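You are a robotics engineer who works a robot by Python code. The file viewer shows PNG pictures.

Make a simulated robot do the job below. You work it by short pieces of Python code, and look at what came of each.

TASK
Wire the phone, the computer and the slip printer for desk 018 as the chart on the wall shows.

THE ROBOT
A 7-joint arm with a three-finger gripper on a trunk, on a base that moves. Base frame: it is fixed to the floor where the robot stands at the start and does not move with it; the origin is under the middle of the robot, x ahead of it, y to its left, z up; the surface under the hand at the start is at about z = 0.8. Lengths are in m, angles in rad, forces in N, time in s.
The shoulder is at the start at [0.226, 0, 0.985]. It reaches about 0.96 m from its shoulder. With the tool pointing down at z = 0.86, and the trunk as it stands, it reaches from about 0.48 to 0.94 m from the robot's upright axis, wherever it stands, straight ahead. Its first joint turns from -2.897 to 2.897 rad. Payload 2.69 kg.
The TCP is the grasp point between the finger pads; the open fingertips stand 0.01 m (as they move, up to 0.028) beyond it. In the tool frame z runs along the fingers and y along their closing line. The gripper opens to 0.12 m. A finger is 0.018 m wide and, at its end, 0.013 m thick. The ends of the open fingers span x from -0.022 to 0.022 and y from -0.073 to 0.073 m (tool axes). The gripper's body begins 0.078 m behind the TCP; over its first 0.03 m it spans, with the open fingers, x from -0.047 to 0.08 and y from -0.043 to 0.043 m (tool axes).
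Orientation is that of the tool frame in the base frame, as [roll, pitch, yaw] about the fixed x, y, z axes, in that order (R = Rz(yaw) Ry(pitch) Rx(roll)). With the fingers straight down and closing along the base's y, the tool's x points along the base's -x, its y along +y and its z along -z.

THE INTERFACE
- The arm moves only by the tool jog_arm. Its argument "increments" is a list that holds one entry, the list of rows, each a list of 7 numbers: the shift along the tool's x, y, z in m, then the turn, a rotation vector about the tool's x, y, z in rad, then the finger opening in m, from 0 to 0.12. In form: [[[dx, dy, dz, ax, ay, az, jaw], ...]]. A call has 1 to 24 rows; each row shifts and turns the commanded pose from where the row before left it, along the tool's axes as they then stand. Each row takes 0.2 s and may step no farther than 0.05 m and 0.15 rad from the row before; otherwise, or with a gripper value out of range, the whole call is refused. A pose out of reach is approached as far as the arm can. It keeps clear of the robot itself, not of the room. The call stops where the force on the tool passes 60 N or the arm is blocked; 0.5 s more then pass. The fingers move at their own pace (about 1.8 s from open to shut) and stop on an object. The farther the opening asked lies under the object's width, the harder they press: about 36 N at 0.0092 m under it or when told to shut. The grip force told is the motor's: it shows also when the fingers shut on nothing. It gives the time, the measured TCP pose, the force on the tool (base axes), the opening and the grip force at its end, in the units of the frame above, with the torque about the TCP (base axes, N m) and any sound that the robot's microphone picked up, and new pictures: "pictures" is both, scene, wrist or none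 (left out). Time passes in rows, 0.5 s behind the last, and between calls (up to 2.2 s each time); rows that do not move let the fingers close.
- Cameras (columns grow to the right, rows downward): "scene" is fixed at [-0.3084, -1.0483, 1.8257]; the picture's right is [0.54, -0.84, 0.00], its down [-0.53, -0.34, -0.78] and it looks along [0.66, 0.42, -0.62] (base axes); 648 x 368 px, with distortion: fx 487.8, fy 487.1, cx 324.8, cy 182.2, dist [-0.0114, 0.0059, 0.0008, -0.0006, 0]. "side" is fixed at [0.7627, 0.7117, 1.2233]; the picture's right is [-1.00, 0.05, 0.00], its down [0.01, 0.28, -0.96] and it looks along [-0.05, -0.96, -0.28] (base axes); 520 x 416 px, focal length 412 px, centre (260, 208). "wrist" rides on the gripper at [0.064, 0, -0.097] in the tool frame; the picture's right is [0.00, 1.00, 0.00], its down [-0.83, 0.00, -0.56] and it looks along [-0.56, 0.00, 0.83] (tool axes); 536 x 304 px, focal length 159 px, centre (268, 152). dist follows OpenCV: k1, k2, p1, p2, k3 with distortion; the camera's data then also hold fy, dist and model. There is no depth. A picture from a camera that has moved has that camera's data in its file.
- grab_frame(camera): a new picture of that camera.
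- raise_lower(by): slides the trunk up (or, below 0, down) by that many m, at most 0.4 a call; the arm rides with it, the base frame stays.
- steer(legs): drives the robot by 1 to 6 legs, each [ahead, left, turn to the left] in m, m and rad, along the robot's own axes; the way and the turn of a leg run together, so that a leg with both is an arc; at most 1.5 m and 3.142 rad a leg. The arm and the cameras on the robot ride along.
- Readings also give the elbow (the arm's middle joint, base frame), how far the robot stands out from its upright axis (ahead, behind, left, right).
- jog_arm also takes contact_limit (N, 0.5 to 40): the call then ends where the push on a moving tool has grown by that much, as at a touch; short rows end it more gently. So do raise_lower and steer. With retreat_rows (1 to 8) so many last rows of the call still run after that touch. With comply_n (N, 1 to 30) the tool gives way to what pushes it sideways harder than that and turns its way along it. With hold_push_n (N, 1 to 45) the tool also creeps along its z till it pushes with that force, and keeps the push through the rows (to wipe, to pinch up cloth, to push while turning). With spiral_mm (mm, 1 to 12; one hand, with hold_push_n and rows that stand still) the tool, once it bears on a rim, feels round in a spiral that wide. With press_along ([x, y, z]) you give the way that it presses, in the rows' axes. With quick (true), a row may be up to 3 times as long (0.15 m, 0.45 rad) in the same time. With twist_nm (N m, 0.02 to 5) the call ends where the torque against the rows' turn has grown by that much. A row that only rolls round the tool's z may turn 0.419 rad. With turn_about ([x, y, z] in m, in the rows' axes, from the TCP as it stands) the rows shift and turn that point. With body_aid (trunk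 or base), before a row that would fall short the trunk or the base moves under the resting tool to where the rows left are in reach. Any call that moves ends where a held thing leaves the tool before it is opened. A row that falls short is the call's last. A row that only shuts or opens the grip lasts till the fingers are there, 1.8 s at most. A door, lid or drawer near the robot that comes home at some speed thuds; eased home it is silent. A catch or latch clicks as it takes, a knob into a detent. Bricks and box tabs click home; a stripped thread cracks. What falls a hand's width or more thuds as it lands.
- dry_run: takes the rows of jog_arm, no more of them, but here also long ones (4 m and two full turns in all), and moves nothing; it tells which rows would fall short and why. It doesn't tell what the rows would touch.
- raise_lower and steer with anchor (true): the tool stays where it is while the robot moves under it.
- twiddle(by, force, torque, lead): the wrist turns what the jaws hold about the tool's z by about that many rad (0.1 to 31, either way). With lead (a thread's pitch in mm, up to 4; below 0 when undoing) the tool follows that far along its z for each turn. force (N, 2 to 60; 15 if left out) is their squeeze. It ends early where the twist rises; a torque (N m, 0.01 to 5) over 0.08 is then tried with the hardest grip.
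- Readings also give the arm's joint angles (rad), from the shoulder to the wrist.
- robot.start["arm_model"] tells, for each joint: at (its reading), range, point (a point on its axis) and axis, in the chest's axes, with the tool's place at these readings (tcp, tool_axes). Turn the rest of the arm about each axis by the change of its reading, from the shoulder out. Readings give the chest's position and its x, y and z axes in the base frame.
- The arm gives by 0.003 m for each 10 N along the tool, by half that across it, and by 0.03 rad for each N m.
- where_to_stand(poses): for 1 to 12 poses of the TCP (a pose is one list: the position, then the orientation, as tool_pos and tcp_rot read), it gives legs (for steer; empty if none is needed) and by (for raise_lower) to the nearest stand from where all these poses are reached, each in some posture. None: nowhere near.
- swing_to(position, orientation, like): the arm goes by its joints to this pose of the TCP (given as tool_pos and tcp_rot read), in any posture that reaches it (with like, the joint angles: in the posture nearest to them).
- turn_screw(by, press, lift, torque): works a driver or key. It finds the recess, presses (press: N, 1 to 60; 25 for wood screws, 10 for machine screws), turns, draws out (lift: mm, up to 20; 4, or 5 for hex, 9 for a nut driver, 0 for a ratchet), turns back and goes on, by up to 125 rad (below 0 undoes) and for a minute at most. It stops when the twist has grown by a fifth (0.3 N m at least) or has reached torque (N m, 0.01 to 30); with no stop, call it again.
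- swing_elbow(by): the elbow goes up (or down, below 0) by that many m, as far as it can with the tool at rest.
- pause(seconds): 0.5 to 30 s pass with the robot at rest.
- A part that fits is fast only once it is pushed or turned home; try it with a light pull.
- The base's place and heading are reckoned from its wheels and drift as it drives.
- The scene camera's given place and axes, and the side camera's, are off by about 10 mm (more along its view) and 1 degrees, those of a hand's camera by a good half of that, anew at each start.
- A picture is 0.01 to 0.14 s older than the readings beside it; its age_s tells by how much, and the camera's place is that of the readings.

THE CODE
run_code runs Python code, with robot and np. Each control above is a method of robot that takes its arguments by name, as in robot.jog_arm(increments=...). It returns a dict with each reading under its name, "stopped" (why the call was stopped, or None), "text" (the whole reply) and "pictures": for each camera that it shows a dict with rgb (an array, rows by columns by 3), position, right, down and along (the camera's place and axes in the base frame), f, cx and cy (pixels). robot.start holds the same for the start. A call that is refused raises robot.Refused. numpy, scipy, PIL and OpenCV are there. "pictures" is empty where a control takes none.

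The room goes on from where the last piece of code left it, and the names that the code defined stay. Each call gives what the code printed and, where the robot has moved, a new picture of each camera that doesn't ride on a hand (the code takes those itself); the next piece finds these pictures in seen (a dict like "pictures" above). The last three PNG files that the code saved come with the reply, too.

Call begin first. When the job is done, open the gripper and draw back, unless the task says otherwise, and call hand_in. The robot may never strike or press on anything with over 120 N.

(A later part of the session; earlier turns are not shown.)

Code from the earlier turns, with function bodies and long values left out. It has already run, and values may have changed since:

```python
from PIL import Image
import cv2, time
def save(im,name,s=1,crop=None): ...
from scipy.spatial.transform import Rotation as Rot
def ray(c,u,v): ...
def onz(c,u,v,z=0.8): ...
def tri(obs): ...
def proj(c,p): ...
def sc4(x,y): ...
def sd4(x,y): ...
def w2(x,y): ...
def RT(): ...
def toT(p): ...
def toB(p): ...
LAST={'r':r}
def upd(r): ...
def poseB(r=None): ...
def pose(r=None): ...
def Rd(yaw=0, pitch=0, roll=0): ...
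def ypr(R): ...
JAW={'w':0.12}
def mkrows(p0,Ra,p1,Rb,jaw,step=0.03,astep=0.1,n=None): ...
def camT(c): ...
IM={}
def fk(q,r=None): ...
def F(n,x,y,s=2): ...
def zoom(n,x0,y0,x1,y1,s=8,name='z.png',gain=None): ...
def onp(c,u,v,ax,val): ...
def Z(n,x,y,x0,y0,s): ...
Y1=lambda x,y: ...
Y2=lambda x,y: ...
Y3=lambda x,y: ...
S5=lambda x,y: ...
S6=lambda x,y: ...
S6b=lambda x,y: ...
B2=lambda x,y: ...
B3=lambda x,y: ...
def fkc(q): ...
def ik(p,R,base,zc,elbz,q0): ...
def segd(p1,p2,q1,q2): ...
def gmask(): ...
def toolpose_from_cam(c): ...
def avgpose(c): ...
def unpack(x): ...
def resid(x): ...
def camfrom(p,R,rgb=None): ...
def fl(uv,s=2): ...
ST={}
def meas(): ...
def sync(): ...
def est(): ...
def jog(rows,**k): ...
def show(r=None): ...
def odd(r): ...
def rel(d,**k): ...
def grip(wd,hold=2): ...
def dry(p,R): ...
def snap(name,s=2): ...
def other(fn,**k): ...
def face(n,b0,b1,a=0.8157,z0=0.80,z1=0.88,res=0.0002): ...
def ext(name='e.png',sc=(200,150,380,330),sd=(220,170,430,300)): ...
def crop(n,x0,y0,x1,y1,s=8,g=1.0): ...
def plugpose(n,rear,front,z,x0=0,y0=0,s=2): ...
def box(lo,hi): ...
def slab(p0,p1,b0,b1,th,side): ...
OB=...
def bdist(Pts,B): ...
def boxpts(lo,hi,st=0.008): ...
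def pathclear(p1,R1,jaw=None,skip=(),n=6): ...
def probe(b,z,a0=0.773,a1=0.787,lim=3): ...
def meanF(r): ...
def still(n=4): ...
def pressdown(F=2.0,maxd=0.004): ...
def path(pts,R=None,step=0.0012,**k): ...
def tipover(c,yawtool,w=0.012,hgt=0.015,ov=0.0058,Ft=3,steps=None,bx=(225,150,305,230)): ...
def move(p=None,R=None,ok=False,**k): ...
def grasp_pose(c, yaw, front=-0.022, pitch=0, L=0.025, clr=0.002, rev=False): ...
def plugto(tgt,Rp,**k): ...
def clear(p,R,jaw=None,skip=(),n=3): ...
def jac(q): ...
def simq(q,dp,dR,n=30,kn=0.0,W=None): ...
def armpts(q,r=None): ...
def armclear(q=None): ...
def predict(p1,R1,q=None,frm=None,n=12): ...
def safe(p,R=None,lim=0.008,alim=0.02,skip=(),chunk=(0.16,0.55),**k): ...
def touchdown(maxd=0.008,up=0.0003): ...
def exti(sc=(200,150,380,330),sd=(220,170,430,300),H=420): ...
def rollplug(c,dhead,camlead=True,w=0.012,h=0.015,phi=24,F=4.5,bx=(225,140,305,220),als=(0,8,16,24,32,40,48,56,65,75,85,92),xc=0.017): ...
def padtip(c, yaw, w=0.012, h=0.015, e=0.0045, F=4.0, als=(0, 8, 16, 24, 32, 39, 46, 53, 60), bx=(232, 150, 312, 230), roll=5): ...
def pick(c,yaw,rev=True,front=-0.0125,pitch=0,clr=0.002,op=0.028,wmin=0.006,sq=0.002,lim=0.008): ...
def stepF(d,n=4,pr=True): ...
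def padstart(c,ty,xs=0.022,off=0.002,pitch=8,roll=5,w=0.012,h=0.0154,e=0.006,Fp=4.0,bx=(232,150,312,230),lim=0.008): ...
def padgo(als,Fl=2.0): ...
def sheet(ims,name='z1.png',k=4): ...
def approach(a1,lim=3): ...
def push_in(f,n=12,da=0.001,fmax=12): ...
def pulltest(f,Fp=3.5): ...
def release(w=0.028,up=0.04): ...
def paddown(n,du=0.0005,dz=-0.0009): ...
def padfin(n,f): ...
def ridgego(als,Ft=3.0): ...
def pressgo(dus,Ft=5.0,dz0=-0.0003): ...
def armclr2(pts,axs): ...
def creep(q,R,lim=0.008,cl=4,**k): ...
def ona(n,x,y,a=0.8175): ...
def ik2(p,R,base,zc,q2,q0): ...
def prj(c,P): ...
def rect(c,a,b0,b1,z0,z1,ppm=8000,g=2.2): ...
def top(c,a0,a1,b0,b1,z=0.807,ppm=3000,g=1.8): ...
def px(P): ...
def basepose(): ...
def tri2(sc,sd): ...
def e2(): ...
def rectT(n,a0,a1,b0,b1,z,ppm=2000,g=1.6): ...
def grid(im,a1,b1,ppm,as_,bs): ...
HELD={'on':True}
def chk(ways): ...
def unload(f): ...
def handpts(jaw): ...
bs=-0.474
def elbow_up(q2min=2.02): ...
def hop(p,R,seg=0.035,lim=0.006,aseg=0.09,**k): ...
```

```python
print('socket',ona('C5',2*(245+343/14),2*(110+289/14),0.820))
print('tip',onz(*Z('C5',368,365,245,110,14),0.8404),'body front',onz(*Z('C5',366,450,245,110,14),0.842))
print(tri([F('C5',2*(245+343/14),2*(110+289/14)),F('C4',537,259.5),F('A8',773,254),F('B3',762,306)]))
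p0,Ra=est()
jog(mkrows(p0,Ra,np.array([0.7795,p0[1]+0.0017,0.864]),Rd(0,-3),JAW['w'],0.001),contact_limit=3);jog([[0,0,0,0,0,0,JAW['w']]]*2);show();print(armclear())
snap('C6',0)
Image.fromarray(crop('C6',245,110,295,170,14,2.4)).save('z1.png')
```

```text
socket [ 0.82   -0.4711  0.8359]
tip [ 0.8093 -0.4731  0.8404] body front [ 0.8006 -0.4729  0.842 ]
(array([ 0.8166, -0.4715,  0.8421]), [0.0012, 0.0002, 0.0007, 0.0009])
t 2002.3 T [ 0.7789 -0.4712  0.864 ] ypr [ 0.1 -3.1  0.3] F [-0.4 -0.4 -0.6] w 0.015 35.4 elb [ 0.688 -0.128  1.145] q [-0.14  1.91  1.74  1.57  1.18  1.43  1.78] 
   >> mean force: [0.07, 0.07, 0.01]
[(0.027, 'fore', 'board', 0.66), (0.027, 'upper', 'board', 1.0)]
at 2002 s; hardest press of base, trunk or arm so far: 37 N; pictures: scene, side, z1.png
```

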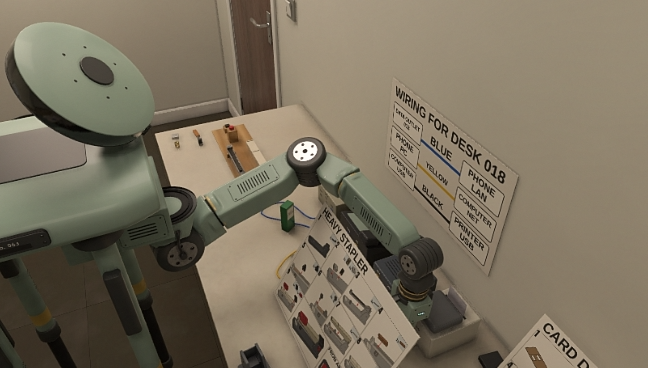

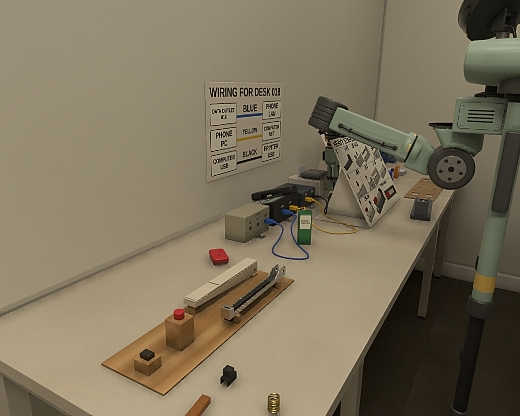

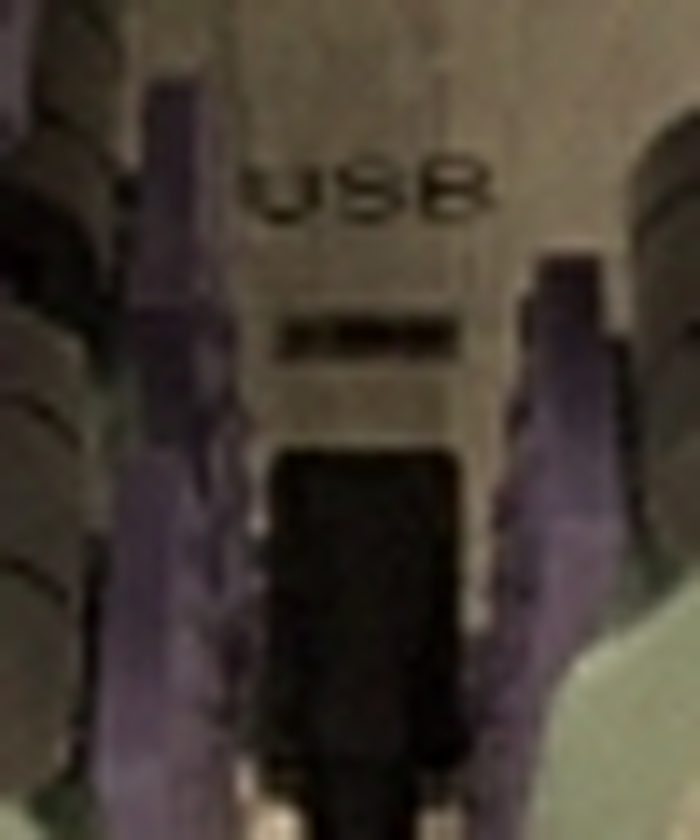

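```python
def push2(f,n,da=0.0009,fmax=12):
    heard=False
    for i in range(n):
        if LAST['r']['joint angles'][1]<1.895:
            r=upd(robot.swing_elbow(by=0.035));f=still();print('    elbow',LAST['r']['joint angles'][1],ST['pm'].round(4),f.round(1),'heard' in r['text'])
        f,r=push_in(f,1,da=da,fmax=fmax);heard|='heard' in r['text']
        assert armclear()[0][0]>0.012
        if f[0]<-fmax or r['stopped'] or (heard and f[0]<-14): break
    print('q2',LAST['r']['joint angles'][1],armclear()[0])
    return f,r
elbow_up();f=still();print(f,ST['pm'])
f,r=push2(f,9,da=0.0008,fmax=3)
snap('C7',0)
Image.fromarray(crop('C7',245,110,295,170,14,2.6)).save('z1.png')
```

```text
[-0.0252  0.0553 -0.12  ] [ 0.7789 -0.4712  0.864 ]
   [0.0008 0.     0.    ] [ 0.7811 -0.4707  0.8635] [-0.1 -0.1 -0.2] [] None
   [0.0008 0.     0.    ] [ 0.7808 -0.4721  0.8642] [ 0.1 -0.3 -0.1] [] None
   [0.0008 0.     0.    ] [ 0.7821 -0.4711  0.8646] [ 0.2  0.3 -0.1] [] None
   [0.0008 0.     0.    ] [ 0.782  -0.4711  0.8645] [ 0.3 -0.  -0.3] [] None
   [0.0008 0.     0.    ] [ 0.783  -0.4711  0.8634] [-0.2 -0.  -0.6] [] None
   [ 0.0008  0.     -0.0002] [ 0.7829 -0.4713  0.8635] [-0.7  0.4 -0.1] [] None
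   [0.0008 0.     0.    ] [ 0.7836 -0.4713  0.8639] [-1.9 -0.9 -0.1] [] None
   [ 0.0008 -0.0001  0.    ] [ 0.7855 -0.4714  0.8631] [-3.4 -0.1  0.1] [] None
q2 1.916 (0.028, 'upper', 'board', 1.0)
at 2013 s; hardest press of base, trunk or arm so far: 37 N; pictures: scene, side, z1.png
```

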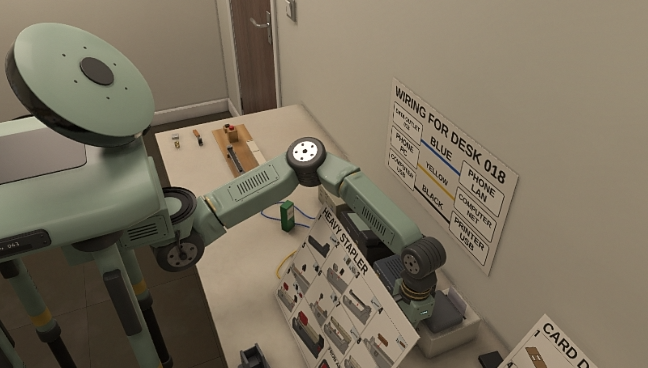

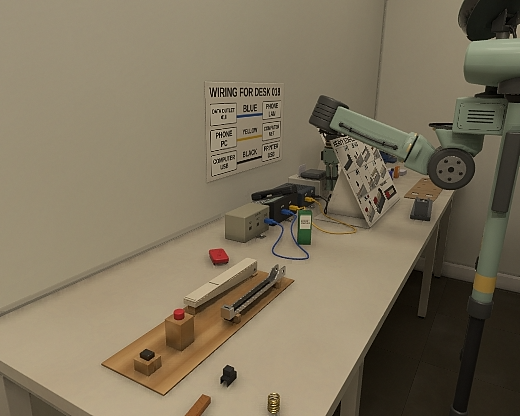

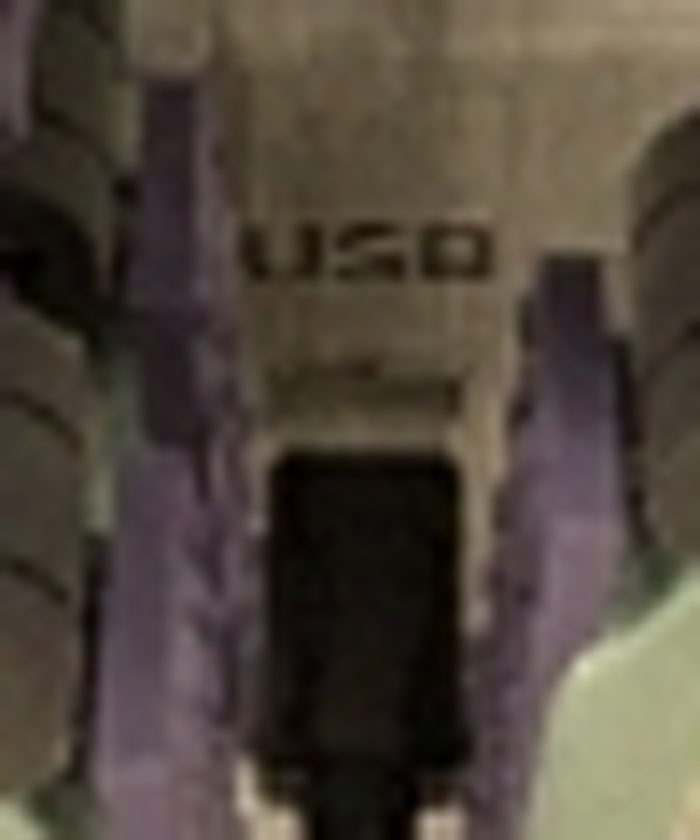

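```python
f,r=push2(f,18,da=0.0009,fmax=16)
snap('C8',0)
Image.fromarray(crop('C8',245,110,295,170,14,2.6)).save('z1.png')
```

```text
[0.0009 0.     0.    ] [ 0.7858 -0.4711  0.8631] [-3.8 -1.1 -0.3] [] None
   [ 0.0009 -0.0001  0.    ] [ 0.7853 -0.471   0.8635] [-6.3 -0.2  0.2] [] None
   [0.0009 0.     0.    ] [ 0.7868 -0.4709  0.8643] [-6.8  0.3 -0.1] [] None
   [0.0009 0.     0.    ] [ 0.7871 -0.4709  0.8644] [-8.1  1.   0.2] [] None
   [0.0009 0.0001 0.    ] [ 0.7871 -0.4708  0.8645] [-8.9 -0.7 -0.3] [] None
   [0.0009 0.     0.    ] [ 0.7876 -0.4709  0.8646] [-10.3  -0.2   0.2] [] None
   [0.0009 0.     0.    ] [ 0.7873 -0.4713  0.864 ] [-10.7   2.2   0.6] [] None
   [0.0009 0.0003 0.0001] [ 0.7883 -0.4715  0.8641] [-11.3   0.8   0.3] [] None
   [0.0009 0.0001 0.    ] [ 0.7902 -0.4714  0.8644] [-8.8  0.6 -0.1] [] None
   [0.0009 0.     0.    ] [ 0.792  -0.4715  0.8639] [-9.1  0.1  0. ] ['heard: snap'] None
   [0.0009 0.     0.    ] [ 0.792  -0.4712  0.8641] [-10.4   0.3  -1.4] [] None
   [ 0.0009  0.     -0.0003] [ 0.792  -0.4712  0.864 ] [-11.7   0.9   0.2] [] None
   [0.0009 0.0001 0.    ] [ 0.7922 -0.4712  0.8641] [-14.1   0.6   0.5] [] None
q2 1.906 (0.025, 'upper', 'board', 1.0)
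at 2027 s; hardest press of base, trunk or arm so far: 37 N; pictures: scene, side, z1.png
```

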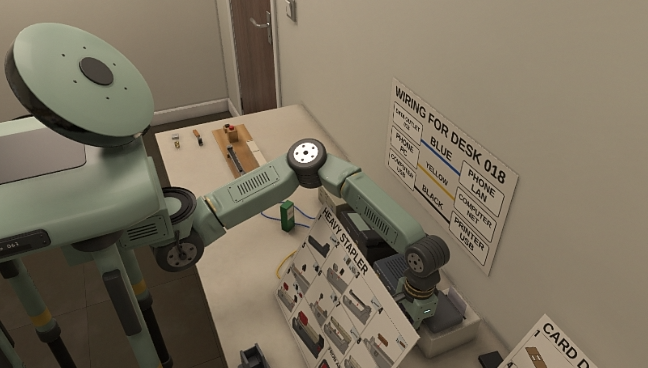

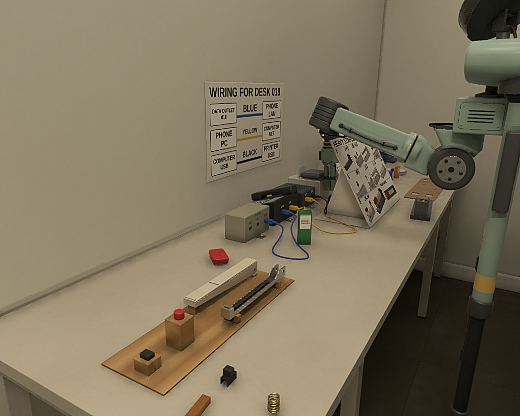

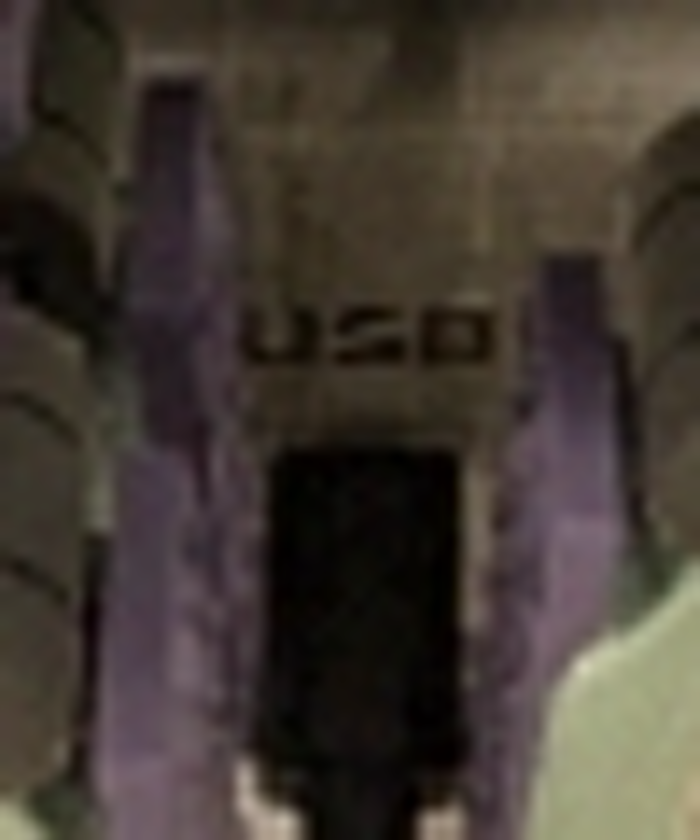

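```python
f,r=push2(f,2,da=0.0008,fmax=17)
ok=pulltest(f,3.0);print(ok,LAST['r']['joint angles'][1],armclear()[0])
f=still()
f,r=push2(f,7,da=0.001,fmax=11)
f=unload(f);print(LAST['r']['joint angles'][1],armclear()[0])
grip(0.026,2);HELD['on']=False
OB['usb2']=(np.array([0.80,-0.471,0.838]),np.array([0.02,0.008,0.005]),np.eye(3))
```

```text
[0.0008 0.     0.    ] [ 0.7923 -0.471   0.8647] [-14.3   0.7   0.4] [] None
   [0.0008 0.     0.    ] [ 0.7927 -0.4706  0.8644] [-16.9   1.5   0.4] [] None
q2 1.904 (0.024, 'upper', 'board', 1.0)
pull [ 3.8 -3.5 -2.4] moved -0.0007
   [0.0016 0.     0.    ] [ 0.7921 -0.4706  0.8648] [ 0.8 -1.2 -2. ] [] None
True 1.911 (0.026, 'upper', 'board', 1.0)
   [ 0.001   0.     -0.0005] [ 0.792  -0.4705  0.8647] [-0.1 -0.3 -0.3] [] None
   [0.001 0.    0.   ] [ 0.7921 -0.4705  0.8648] [-2.7 -0.5  0.2] [] None
   [0.001 0.    0.   ] [ 0.7916 -0.471   0.8631] [-5.6 -1.3  0. ] [] None
   [ 0.001  -0.0002  0.    ] [ 0.7921 -0.471   0.8644] [-7.5  0.2  0.2] [] None
   [0.001 0.    0.   ] [ 0.7921 -0.471   0.8644] [-7.9  0.   0.4] [] None
   [0.001 0.    0.   ] [ 0.7919 -0.4706  0.864 ] [-10.6  -0.3   0. ] [] None
   [0.001 0.    0.   ] [ 0.7925 -0.4711  0.8639] [-12.9   0.8   0.4] [] None
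q2 1.904 (0.024, 'upper', 'board', 1.0)
[-0.9 -2.2 -0.5]
1.909 (0.027, 'upper', 'board', 1.0)
t 2054.4 T [ 0.7918 -0.4712  0.8632] ypr [-0.2 -3.  -0.1] F [-0.   0.9 -0.5] w 0.026 0.0 elb [ 0.688 -0.131  1.144] q [-0.13  1.91  1.75  1.53  1.17  1.42  1.83] 
   >> mean force: [-0.53, -0.16, -0.04]
at 2054 s; hardest press of base, trunk or arm so far: 37 N; pictures: scene, side
```

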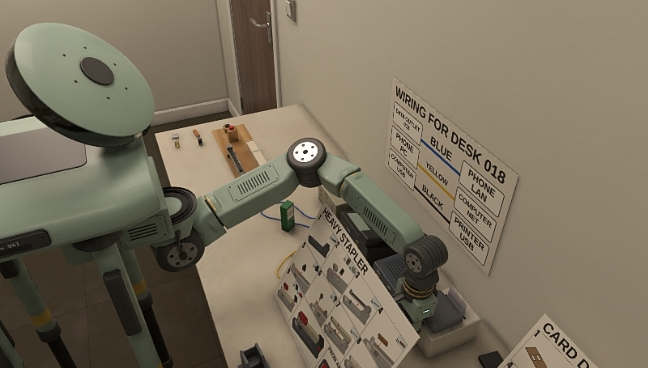

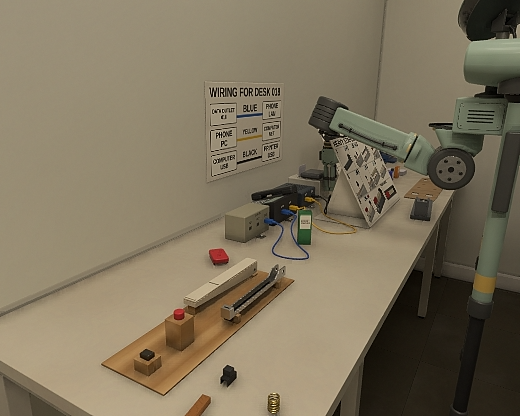

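```python
bs=-0.471
elbow_up()
rel([-0.004,0,0.0],step=0.002,quiet=True)
hop([0.786,bs,0.885],Rd(0,-7),lim=0.002,skip=('usb2',))
hop([0.783,bs,0.91],Rd(0,-15),lim=0.004)
snap('D0')
hop([0.786,bs,0.94],Rd(0,-18))
hop([0.80,bs,0.965],Rd(0,-16))
hop([0.812,bs,0.995],Rd(0,-14))
Image.fromarray(crop('D0',90,110,330,240,5,2.2)).save('z1.png')
```

```text
[ 0.7868 -0.4712  0.8845] q2 2.05->1.94 (0.032, 'upper', 'board', 1.0) [-0.7  0.1 -1.2]
   [ 0.7856 -0.471   0.8968] q2 2.13->2.05 (0.058, 'upper', 'board', 0.97) [-0.3  0.4 -0.9]
   [ 0.7828 -0.4707  0.9101] q2 2.05->1.98 (0.038, 'upper', 'board', 1.0) [-0.5  0.2  0.9]
   [ 0.7862 -0.4711  0.9394] q2 2.11->1.98 (0.038, 'upper', 'board', 1.0) [-0.3  0.3  0. ]
   [ 0.7991 -0.4715  0.9645] q2 2.12->2.05 (0.054, 'upper', 'board', 0.97) [0.7 0.4 1.2]
   [ 0.8116 -0.4693  0.996 ] q2 2.05->2.04 (0.054, 'upper', 'board', 0.97) [ 0.9 -0.   0.4]
at 2068 s; hardest press of base, trunk or arm so far: 37 N; pictures: scene, side, D0.png, z1.png
```

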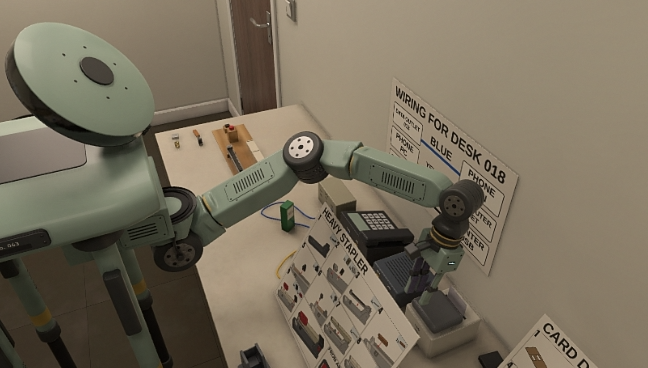

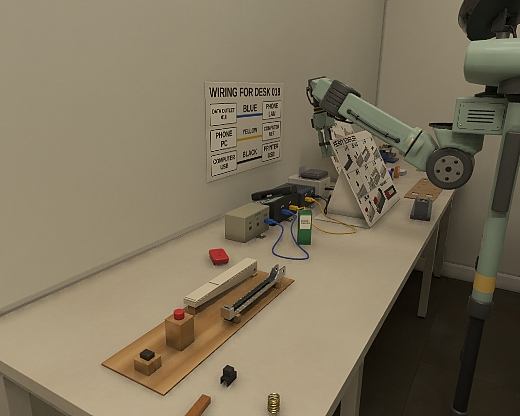

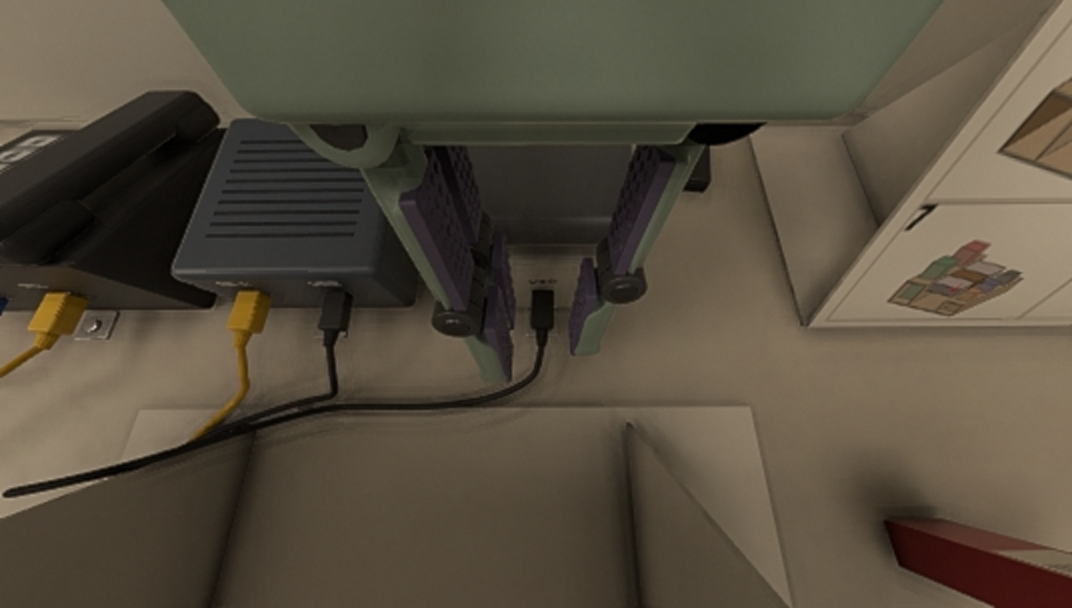

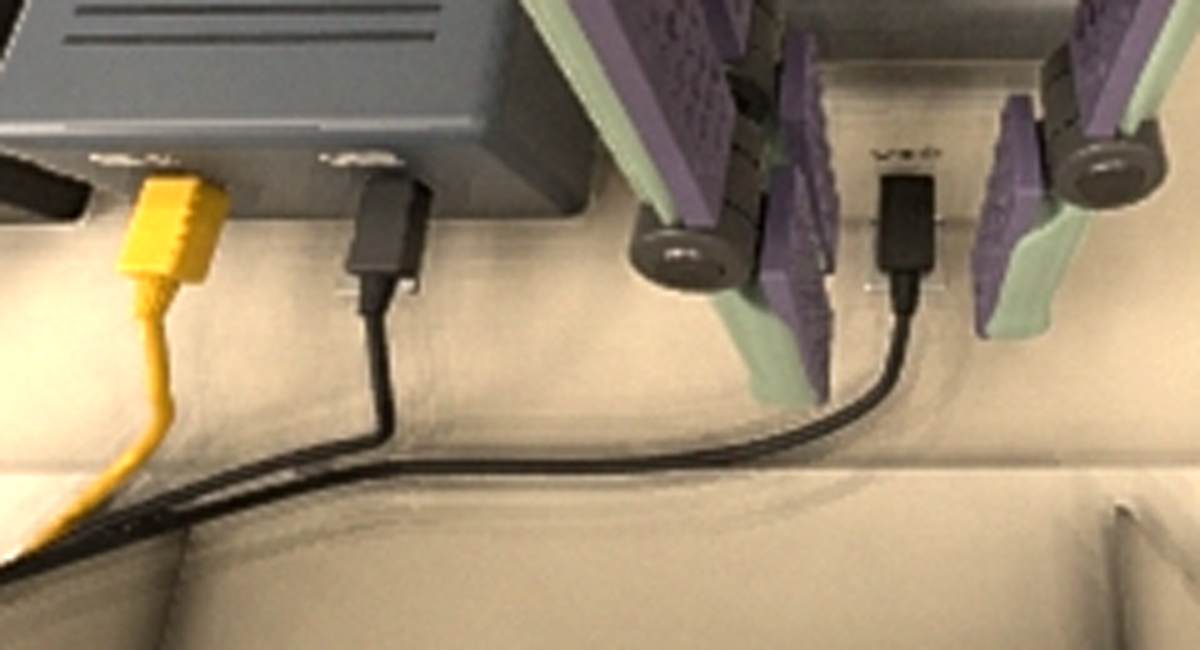

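```python
hop([0.815,-0.36,0.997],Rd(0,-14))
creep([0.815,-0.27,1.0],Rd(0,-14),quiet=True,jaw=0.09)
snap('D1')
safe([0.815,-0.12,1.01],Rd(0,-10),step=0.012,quiet=True)
safe([0.735,-0.04,0.985],Rd(0,10),step=0.012,hold=1)
snap('D2')
Image.fromarray(rect(IM['D2'],0.8175,0.14,-0.40,0.80,0.90,ppm=2400,g=2.0)).save('z1.png')
```

```text
[ 0.813  -0.4422  0.9963] q2 2.04->2.02 (0.057, 'upper', 'board', 0.97) [ 0.  -0.4  0. ]
   [ 0.8148 -0.4159  0.9959] q2 2.08->2.01 (0.068, 'upper', 'board', 0.97) [0.1 0.1 0.3]
   [ 0.815  -0.3887  0.9979] q2 2.12->2.01 (0.083, 'upper', 'board', 0.93) [ 0.7 -0.4  0.2]
   [ 0.8139 -0.36    0.9967] q2 2.09->2.00 (0.084, 'fore', 'wall', 0.0) [-0.2 -0.3  0.1]
t 2086.9 T [ 0.7338 -0.0411  0.9866] ypr [ 0.  10.1  0.3] F [-0.3  0.3  0. ] w 0.09 0.1 elb [0.422 0.186 1.146] q [-1.42  1.85  1.18  2.13  1.25  1.61  2.37] 
    clr (0.053, 'fing', 'handset') (0.156, 'upper', 'table', 0.0)
at 2087 s; hardest press of base, trunk or arm so far: 37 N; pictures: scene, side, D1.png, D2.png, z1.png
```

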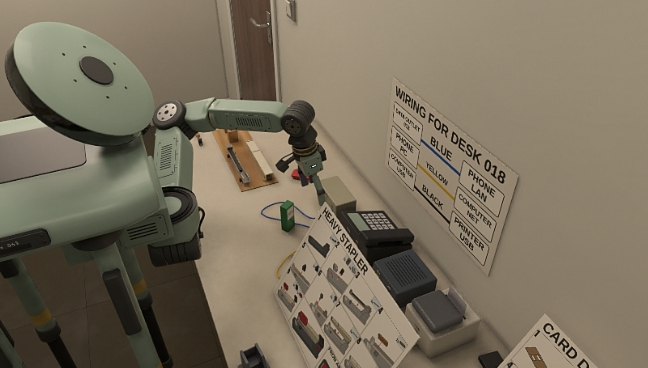

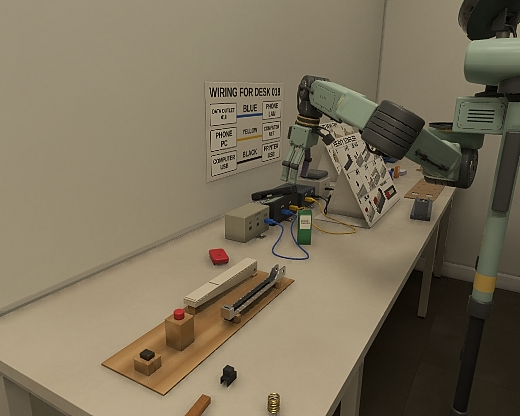

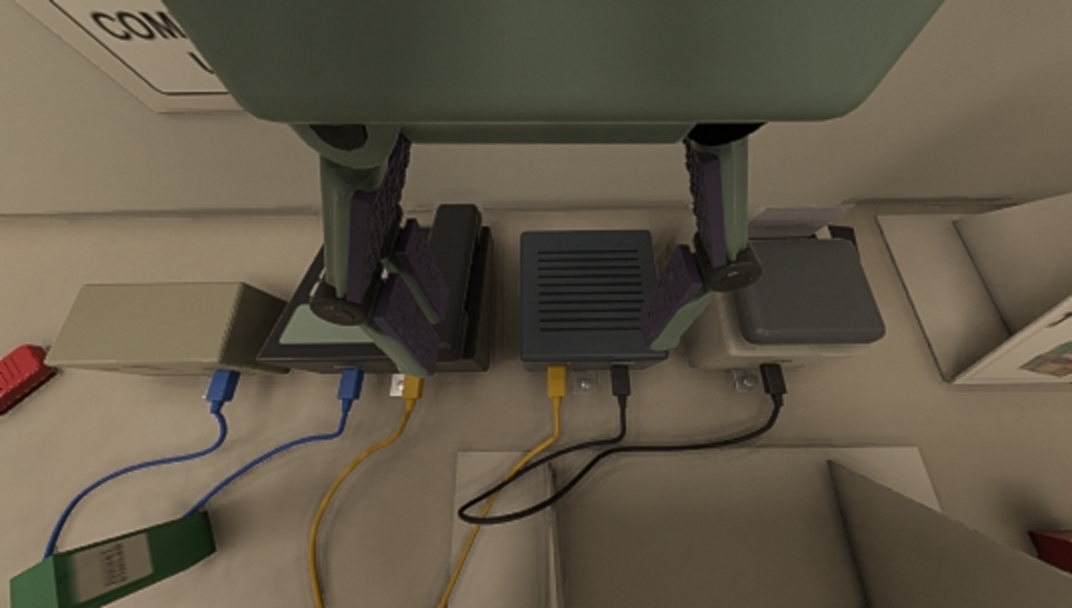

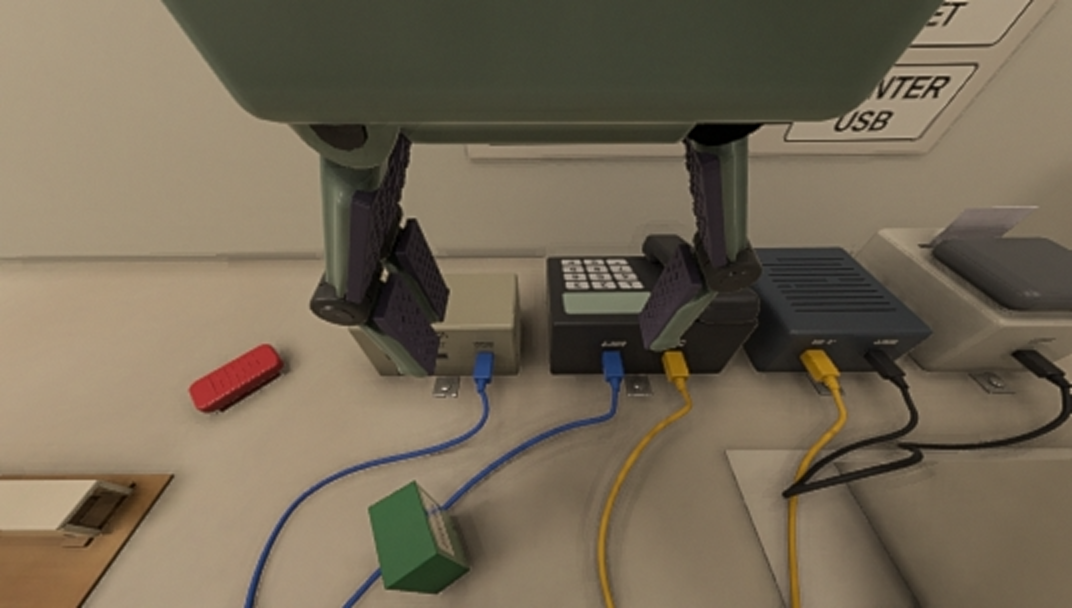

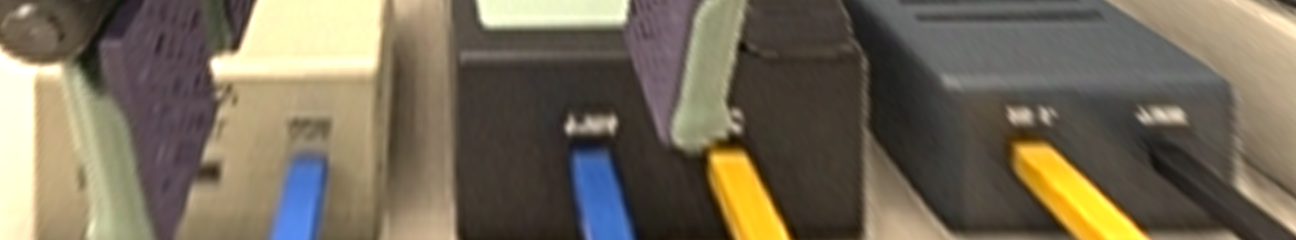

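```python
safe([0.73,-0.02,1.06],Rd(0,10),step=0.015,jaw=0.11,quiet=True)
other(robot.steer,legs=[[-0.30,0.0,0.0]]);print(basepose())
other(robot.pause,seconds=5)
a=robot.grab_frame(camera='scene')['pictures']['scene']['rgb'];b=robot.grab_frame(camera='side')['pictures']['side']['rgb']
P=robot.start['pictures']
up=lambda x,s: cv2.resize(np.ascontiguousarray(x),None,fx=s,fy=s,interpolation=cv2.INTER_CUBIC)
Image.fromarray(np.hstack([up(P['scene']['rgb'][100:368,150:520],1.8),up(a[100:368,150:520],1.8)])).save('z1.png')
Image.fromarray(np.hstack([up(P['side']['rgb'][110:416,90:470],1.8),up(b[110:416,90:470],1.8)])).save('z2.png')
Image.fromarray(np.vstack([np.clip(up(b[165:265,215:375],7)*1.5,0,255).astype(np.uint8)])).save('z3.png')
print(LAST['r']['text'])
```

```text
t 2090.8 T [ 0.4301 -0.0283  1.0604] ypr [-0.3 10.   0.3] F [ 0.6 -0.3  0.2] w 0.1101 0.1 elb [0.116 0.172 1.168] q [-1.43  1.92  1.05  1.99  1.14  1.73  2.45] 
[-0.1833 -0.1568  0.6303]
t 2095.8 T [ 0.4298 -0.0283  1.0603] ypr [-0.3 10.   0.3] F [ 0.3 -0.5  0.4] w 0.1101 0.0 elb [0.11  0.172 1.172] q [-1.43  1.92  1.05  1.99  1.14  1.73  2.45] 
   >> mean force: [0.01, 0.02, 0.04]
t: 2095.8
tool_pos: [0.3388, -0.2588, 1.06]
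tcp_rot: [3.136, 0.175, 2.542]
wrist_force: [0.0, -0.6, 0.4]
mean force: [0.01, 0.02, 0.04]
wrist_torque: [0.0, 0.01, -0.03]
width: 0.1101
finger_force: 0.0
joint angles: [-1.429, 1.918, 1.052, 1.986, 1.141, 1.733, 2.454]
elbow: [0.186, 0.0866, 1.1718]
trunk travel left (down, up): [-0.609, 0.004]
robot x, y, heading: [-0.2415, -0.0215, -0.582]
stands out: [0.647, 0.306, 0.4, 0.306]
chest position: [-0.138, -0.0915, 1.0312]
chest axes: [[0.8372, -0.5469, 0.0], [0.5469, 0.8372, 0.0], [0.0, 0.0, 1.0]]
hardest press of base, trunk or arm so far: 37 N
stops so far: 1
at 2096 s; hardest press of base, trunk or arm so far: 37 N; pictures: scene, side, z1.png, z2.png, z3.png
```

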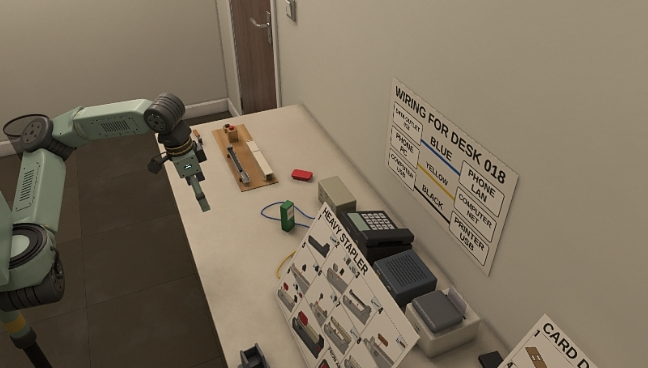

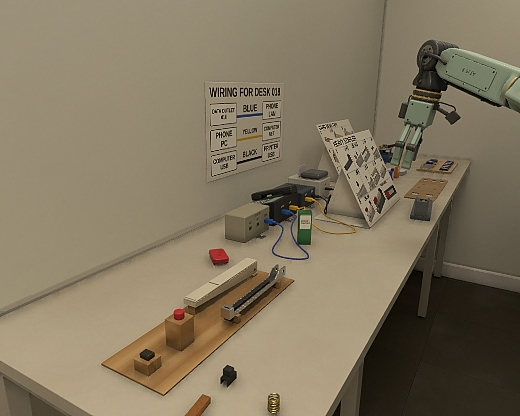

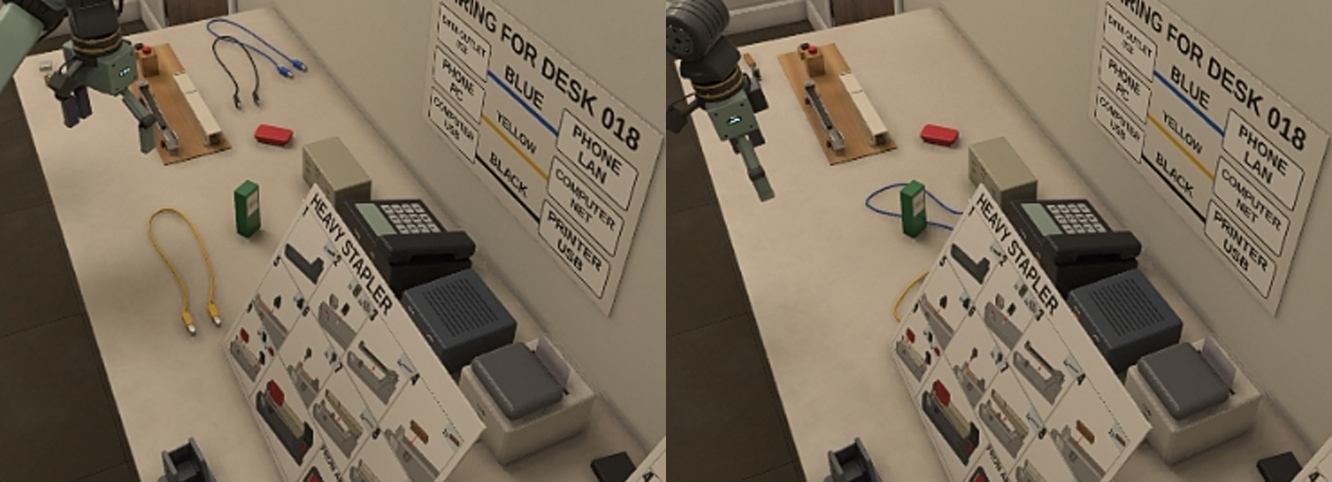

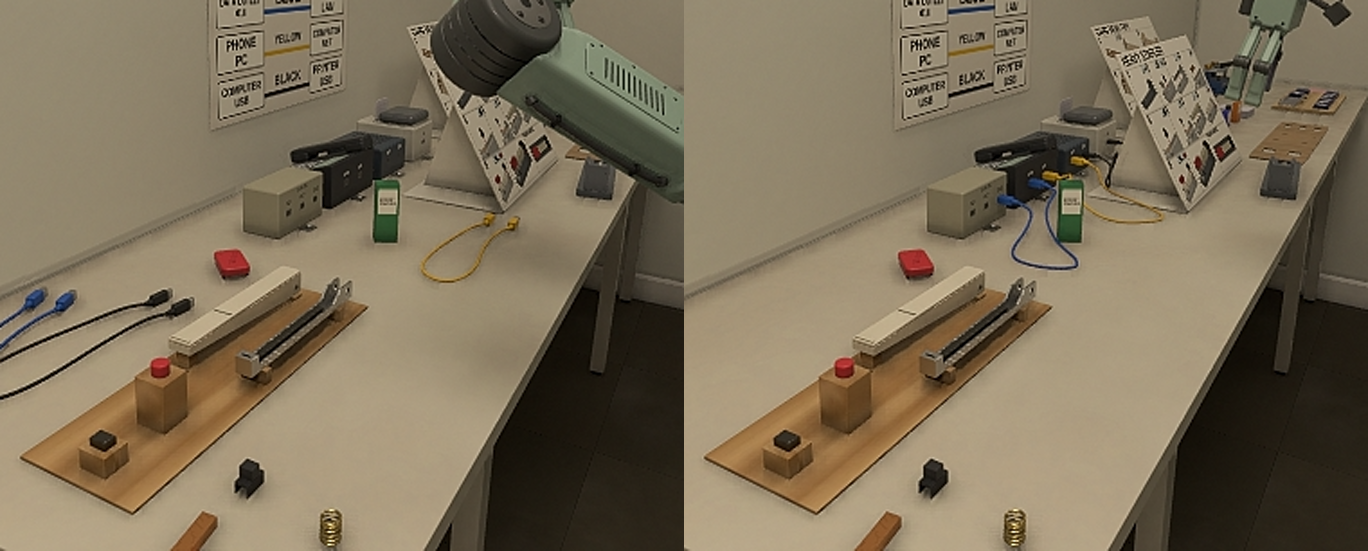

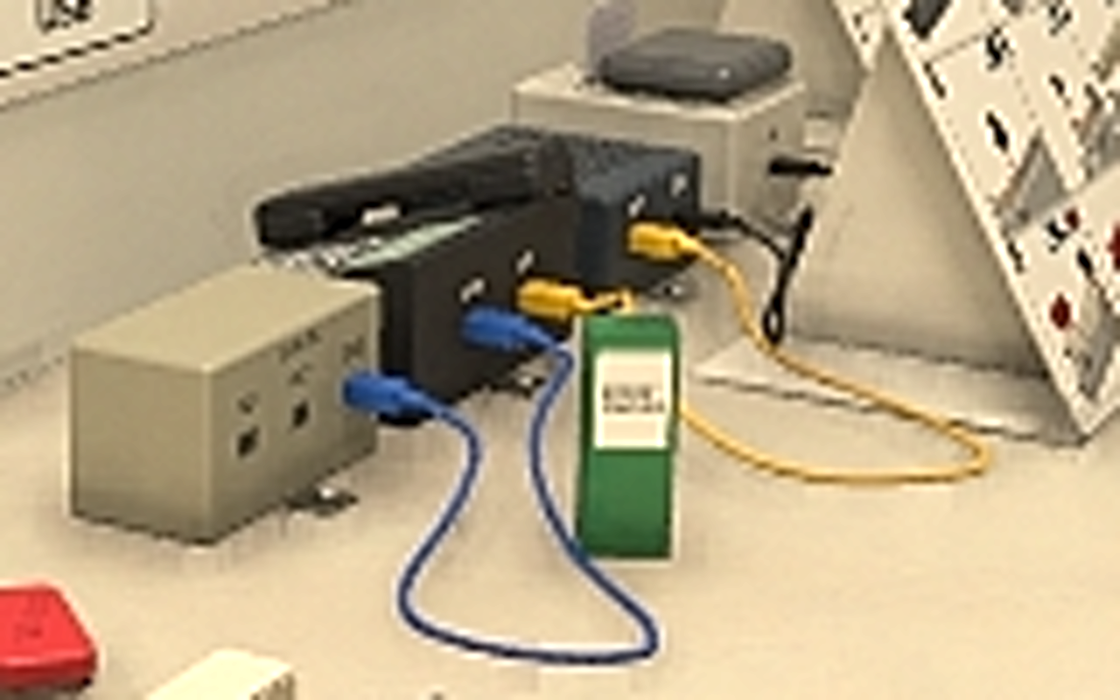

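Request:
hand_in()

```text
Handed in.
```

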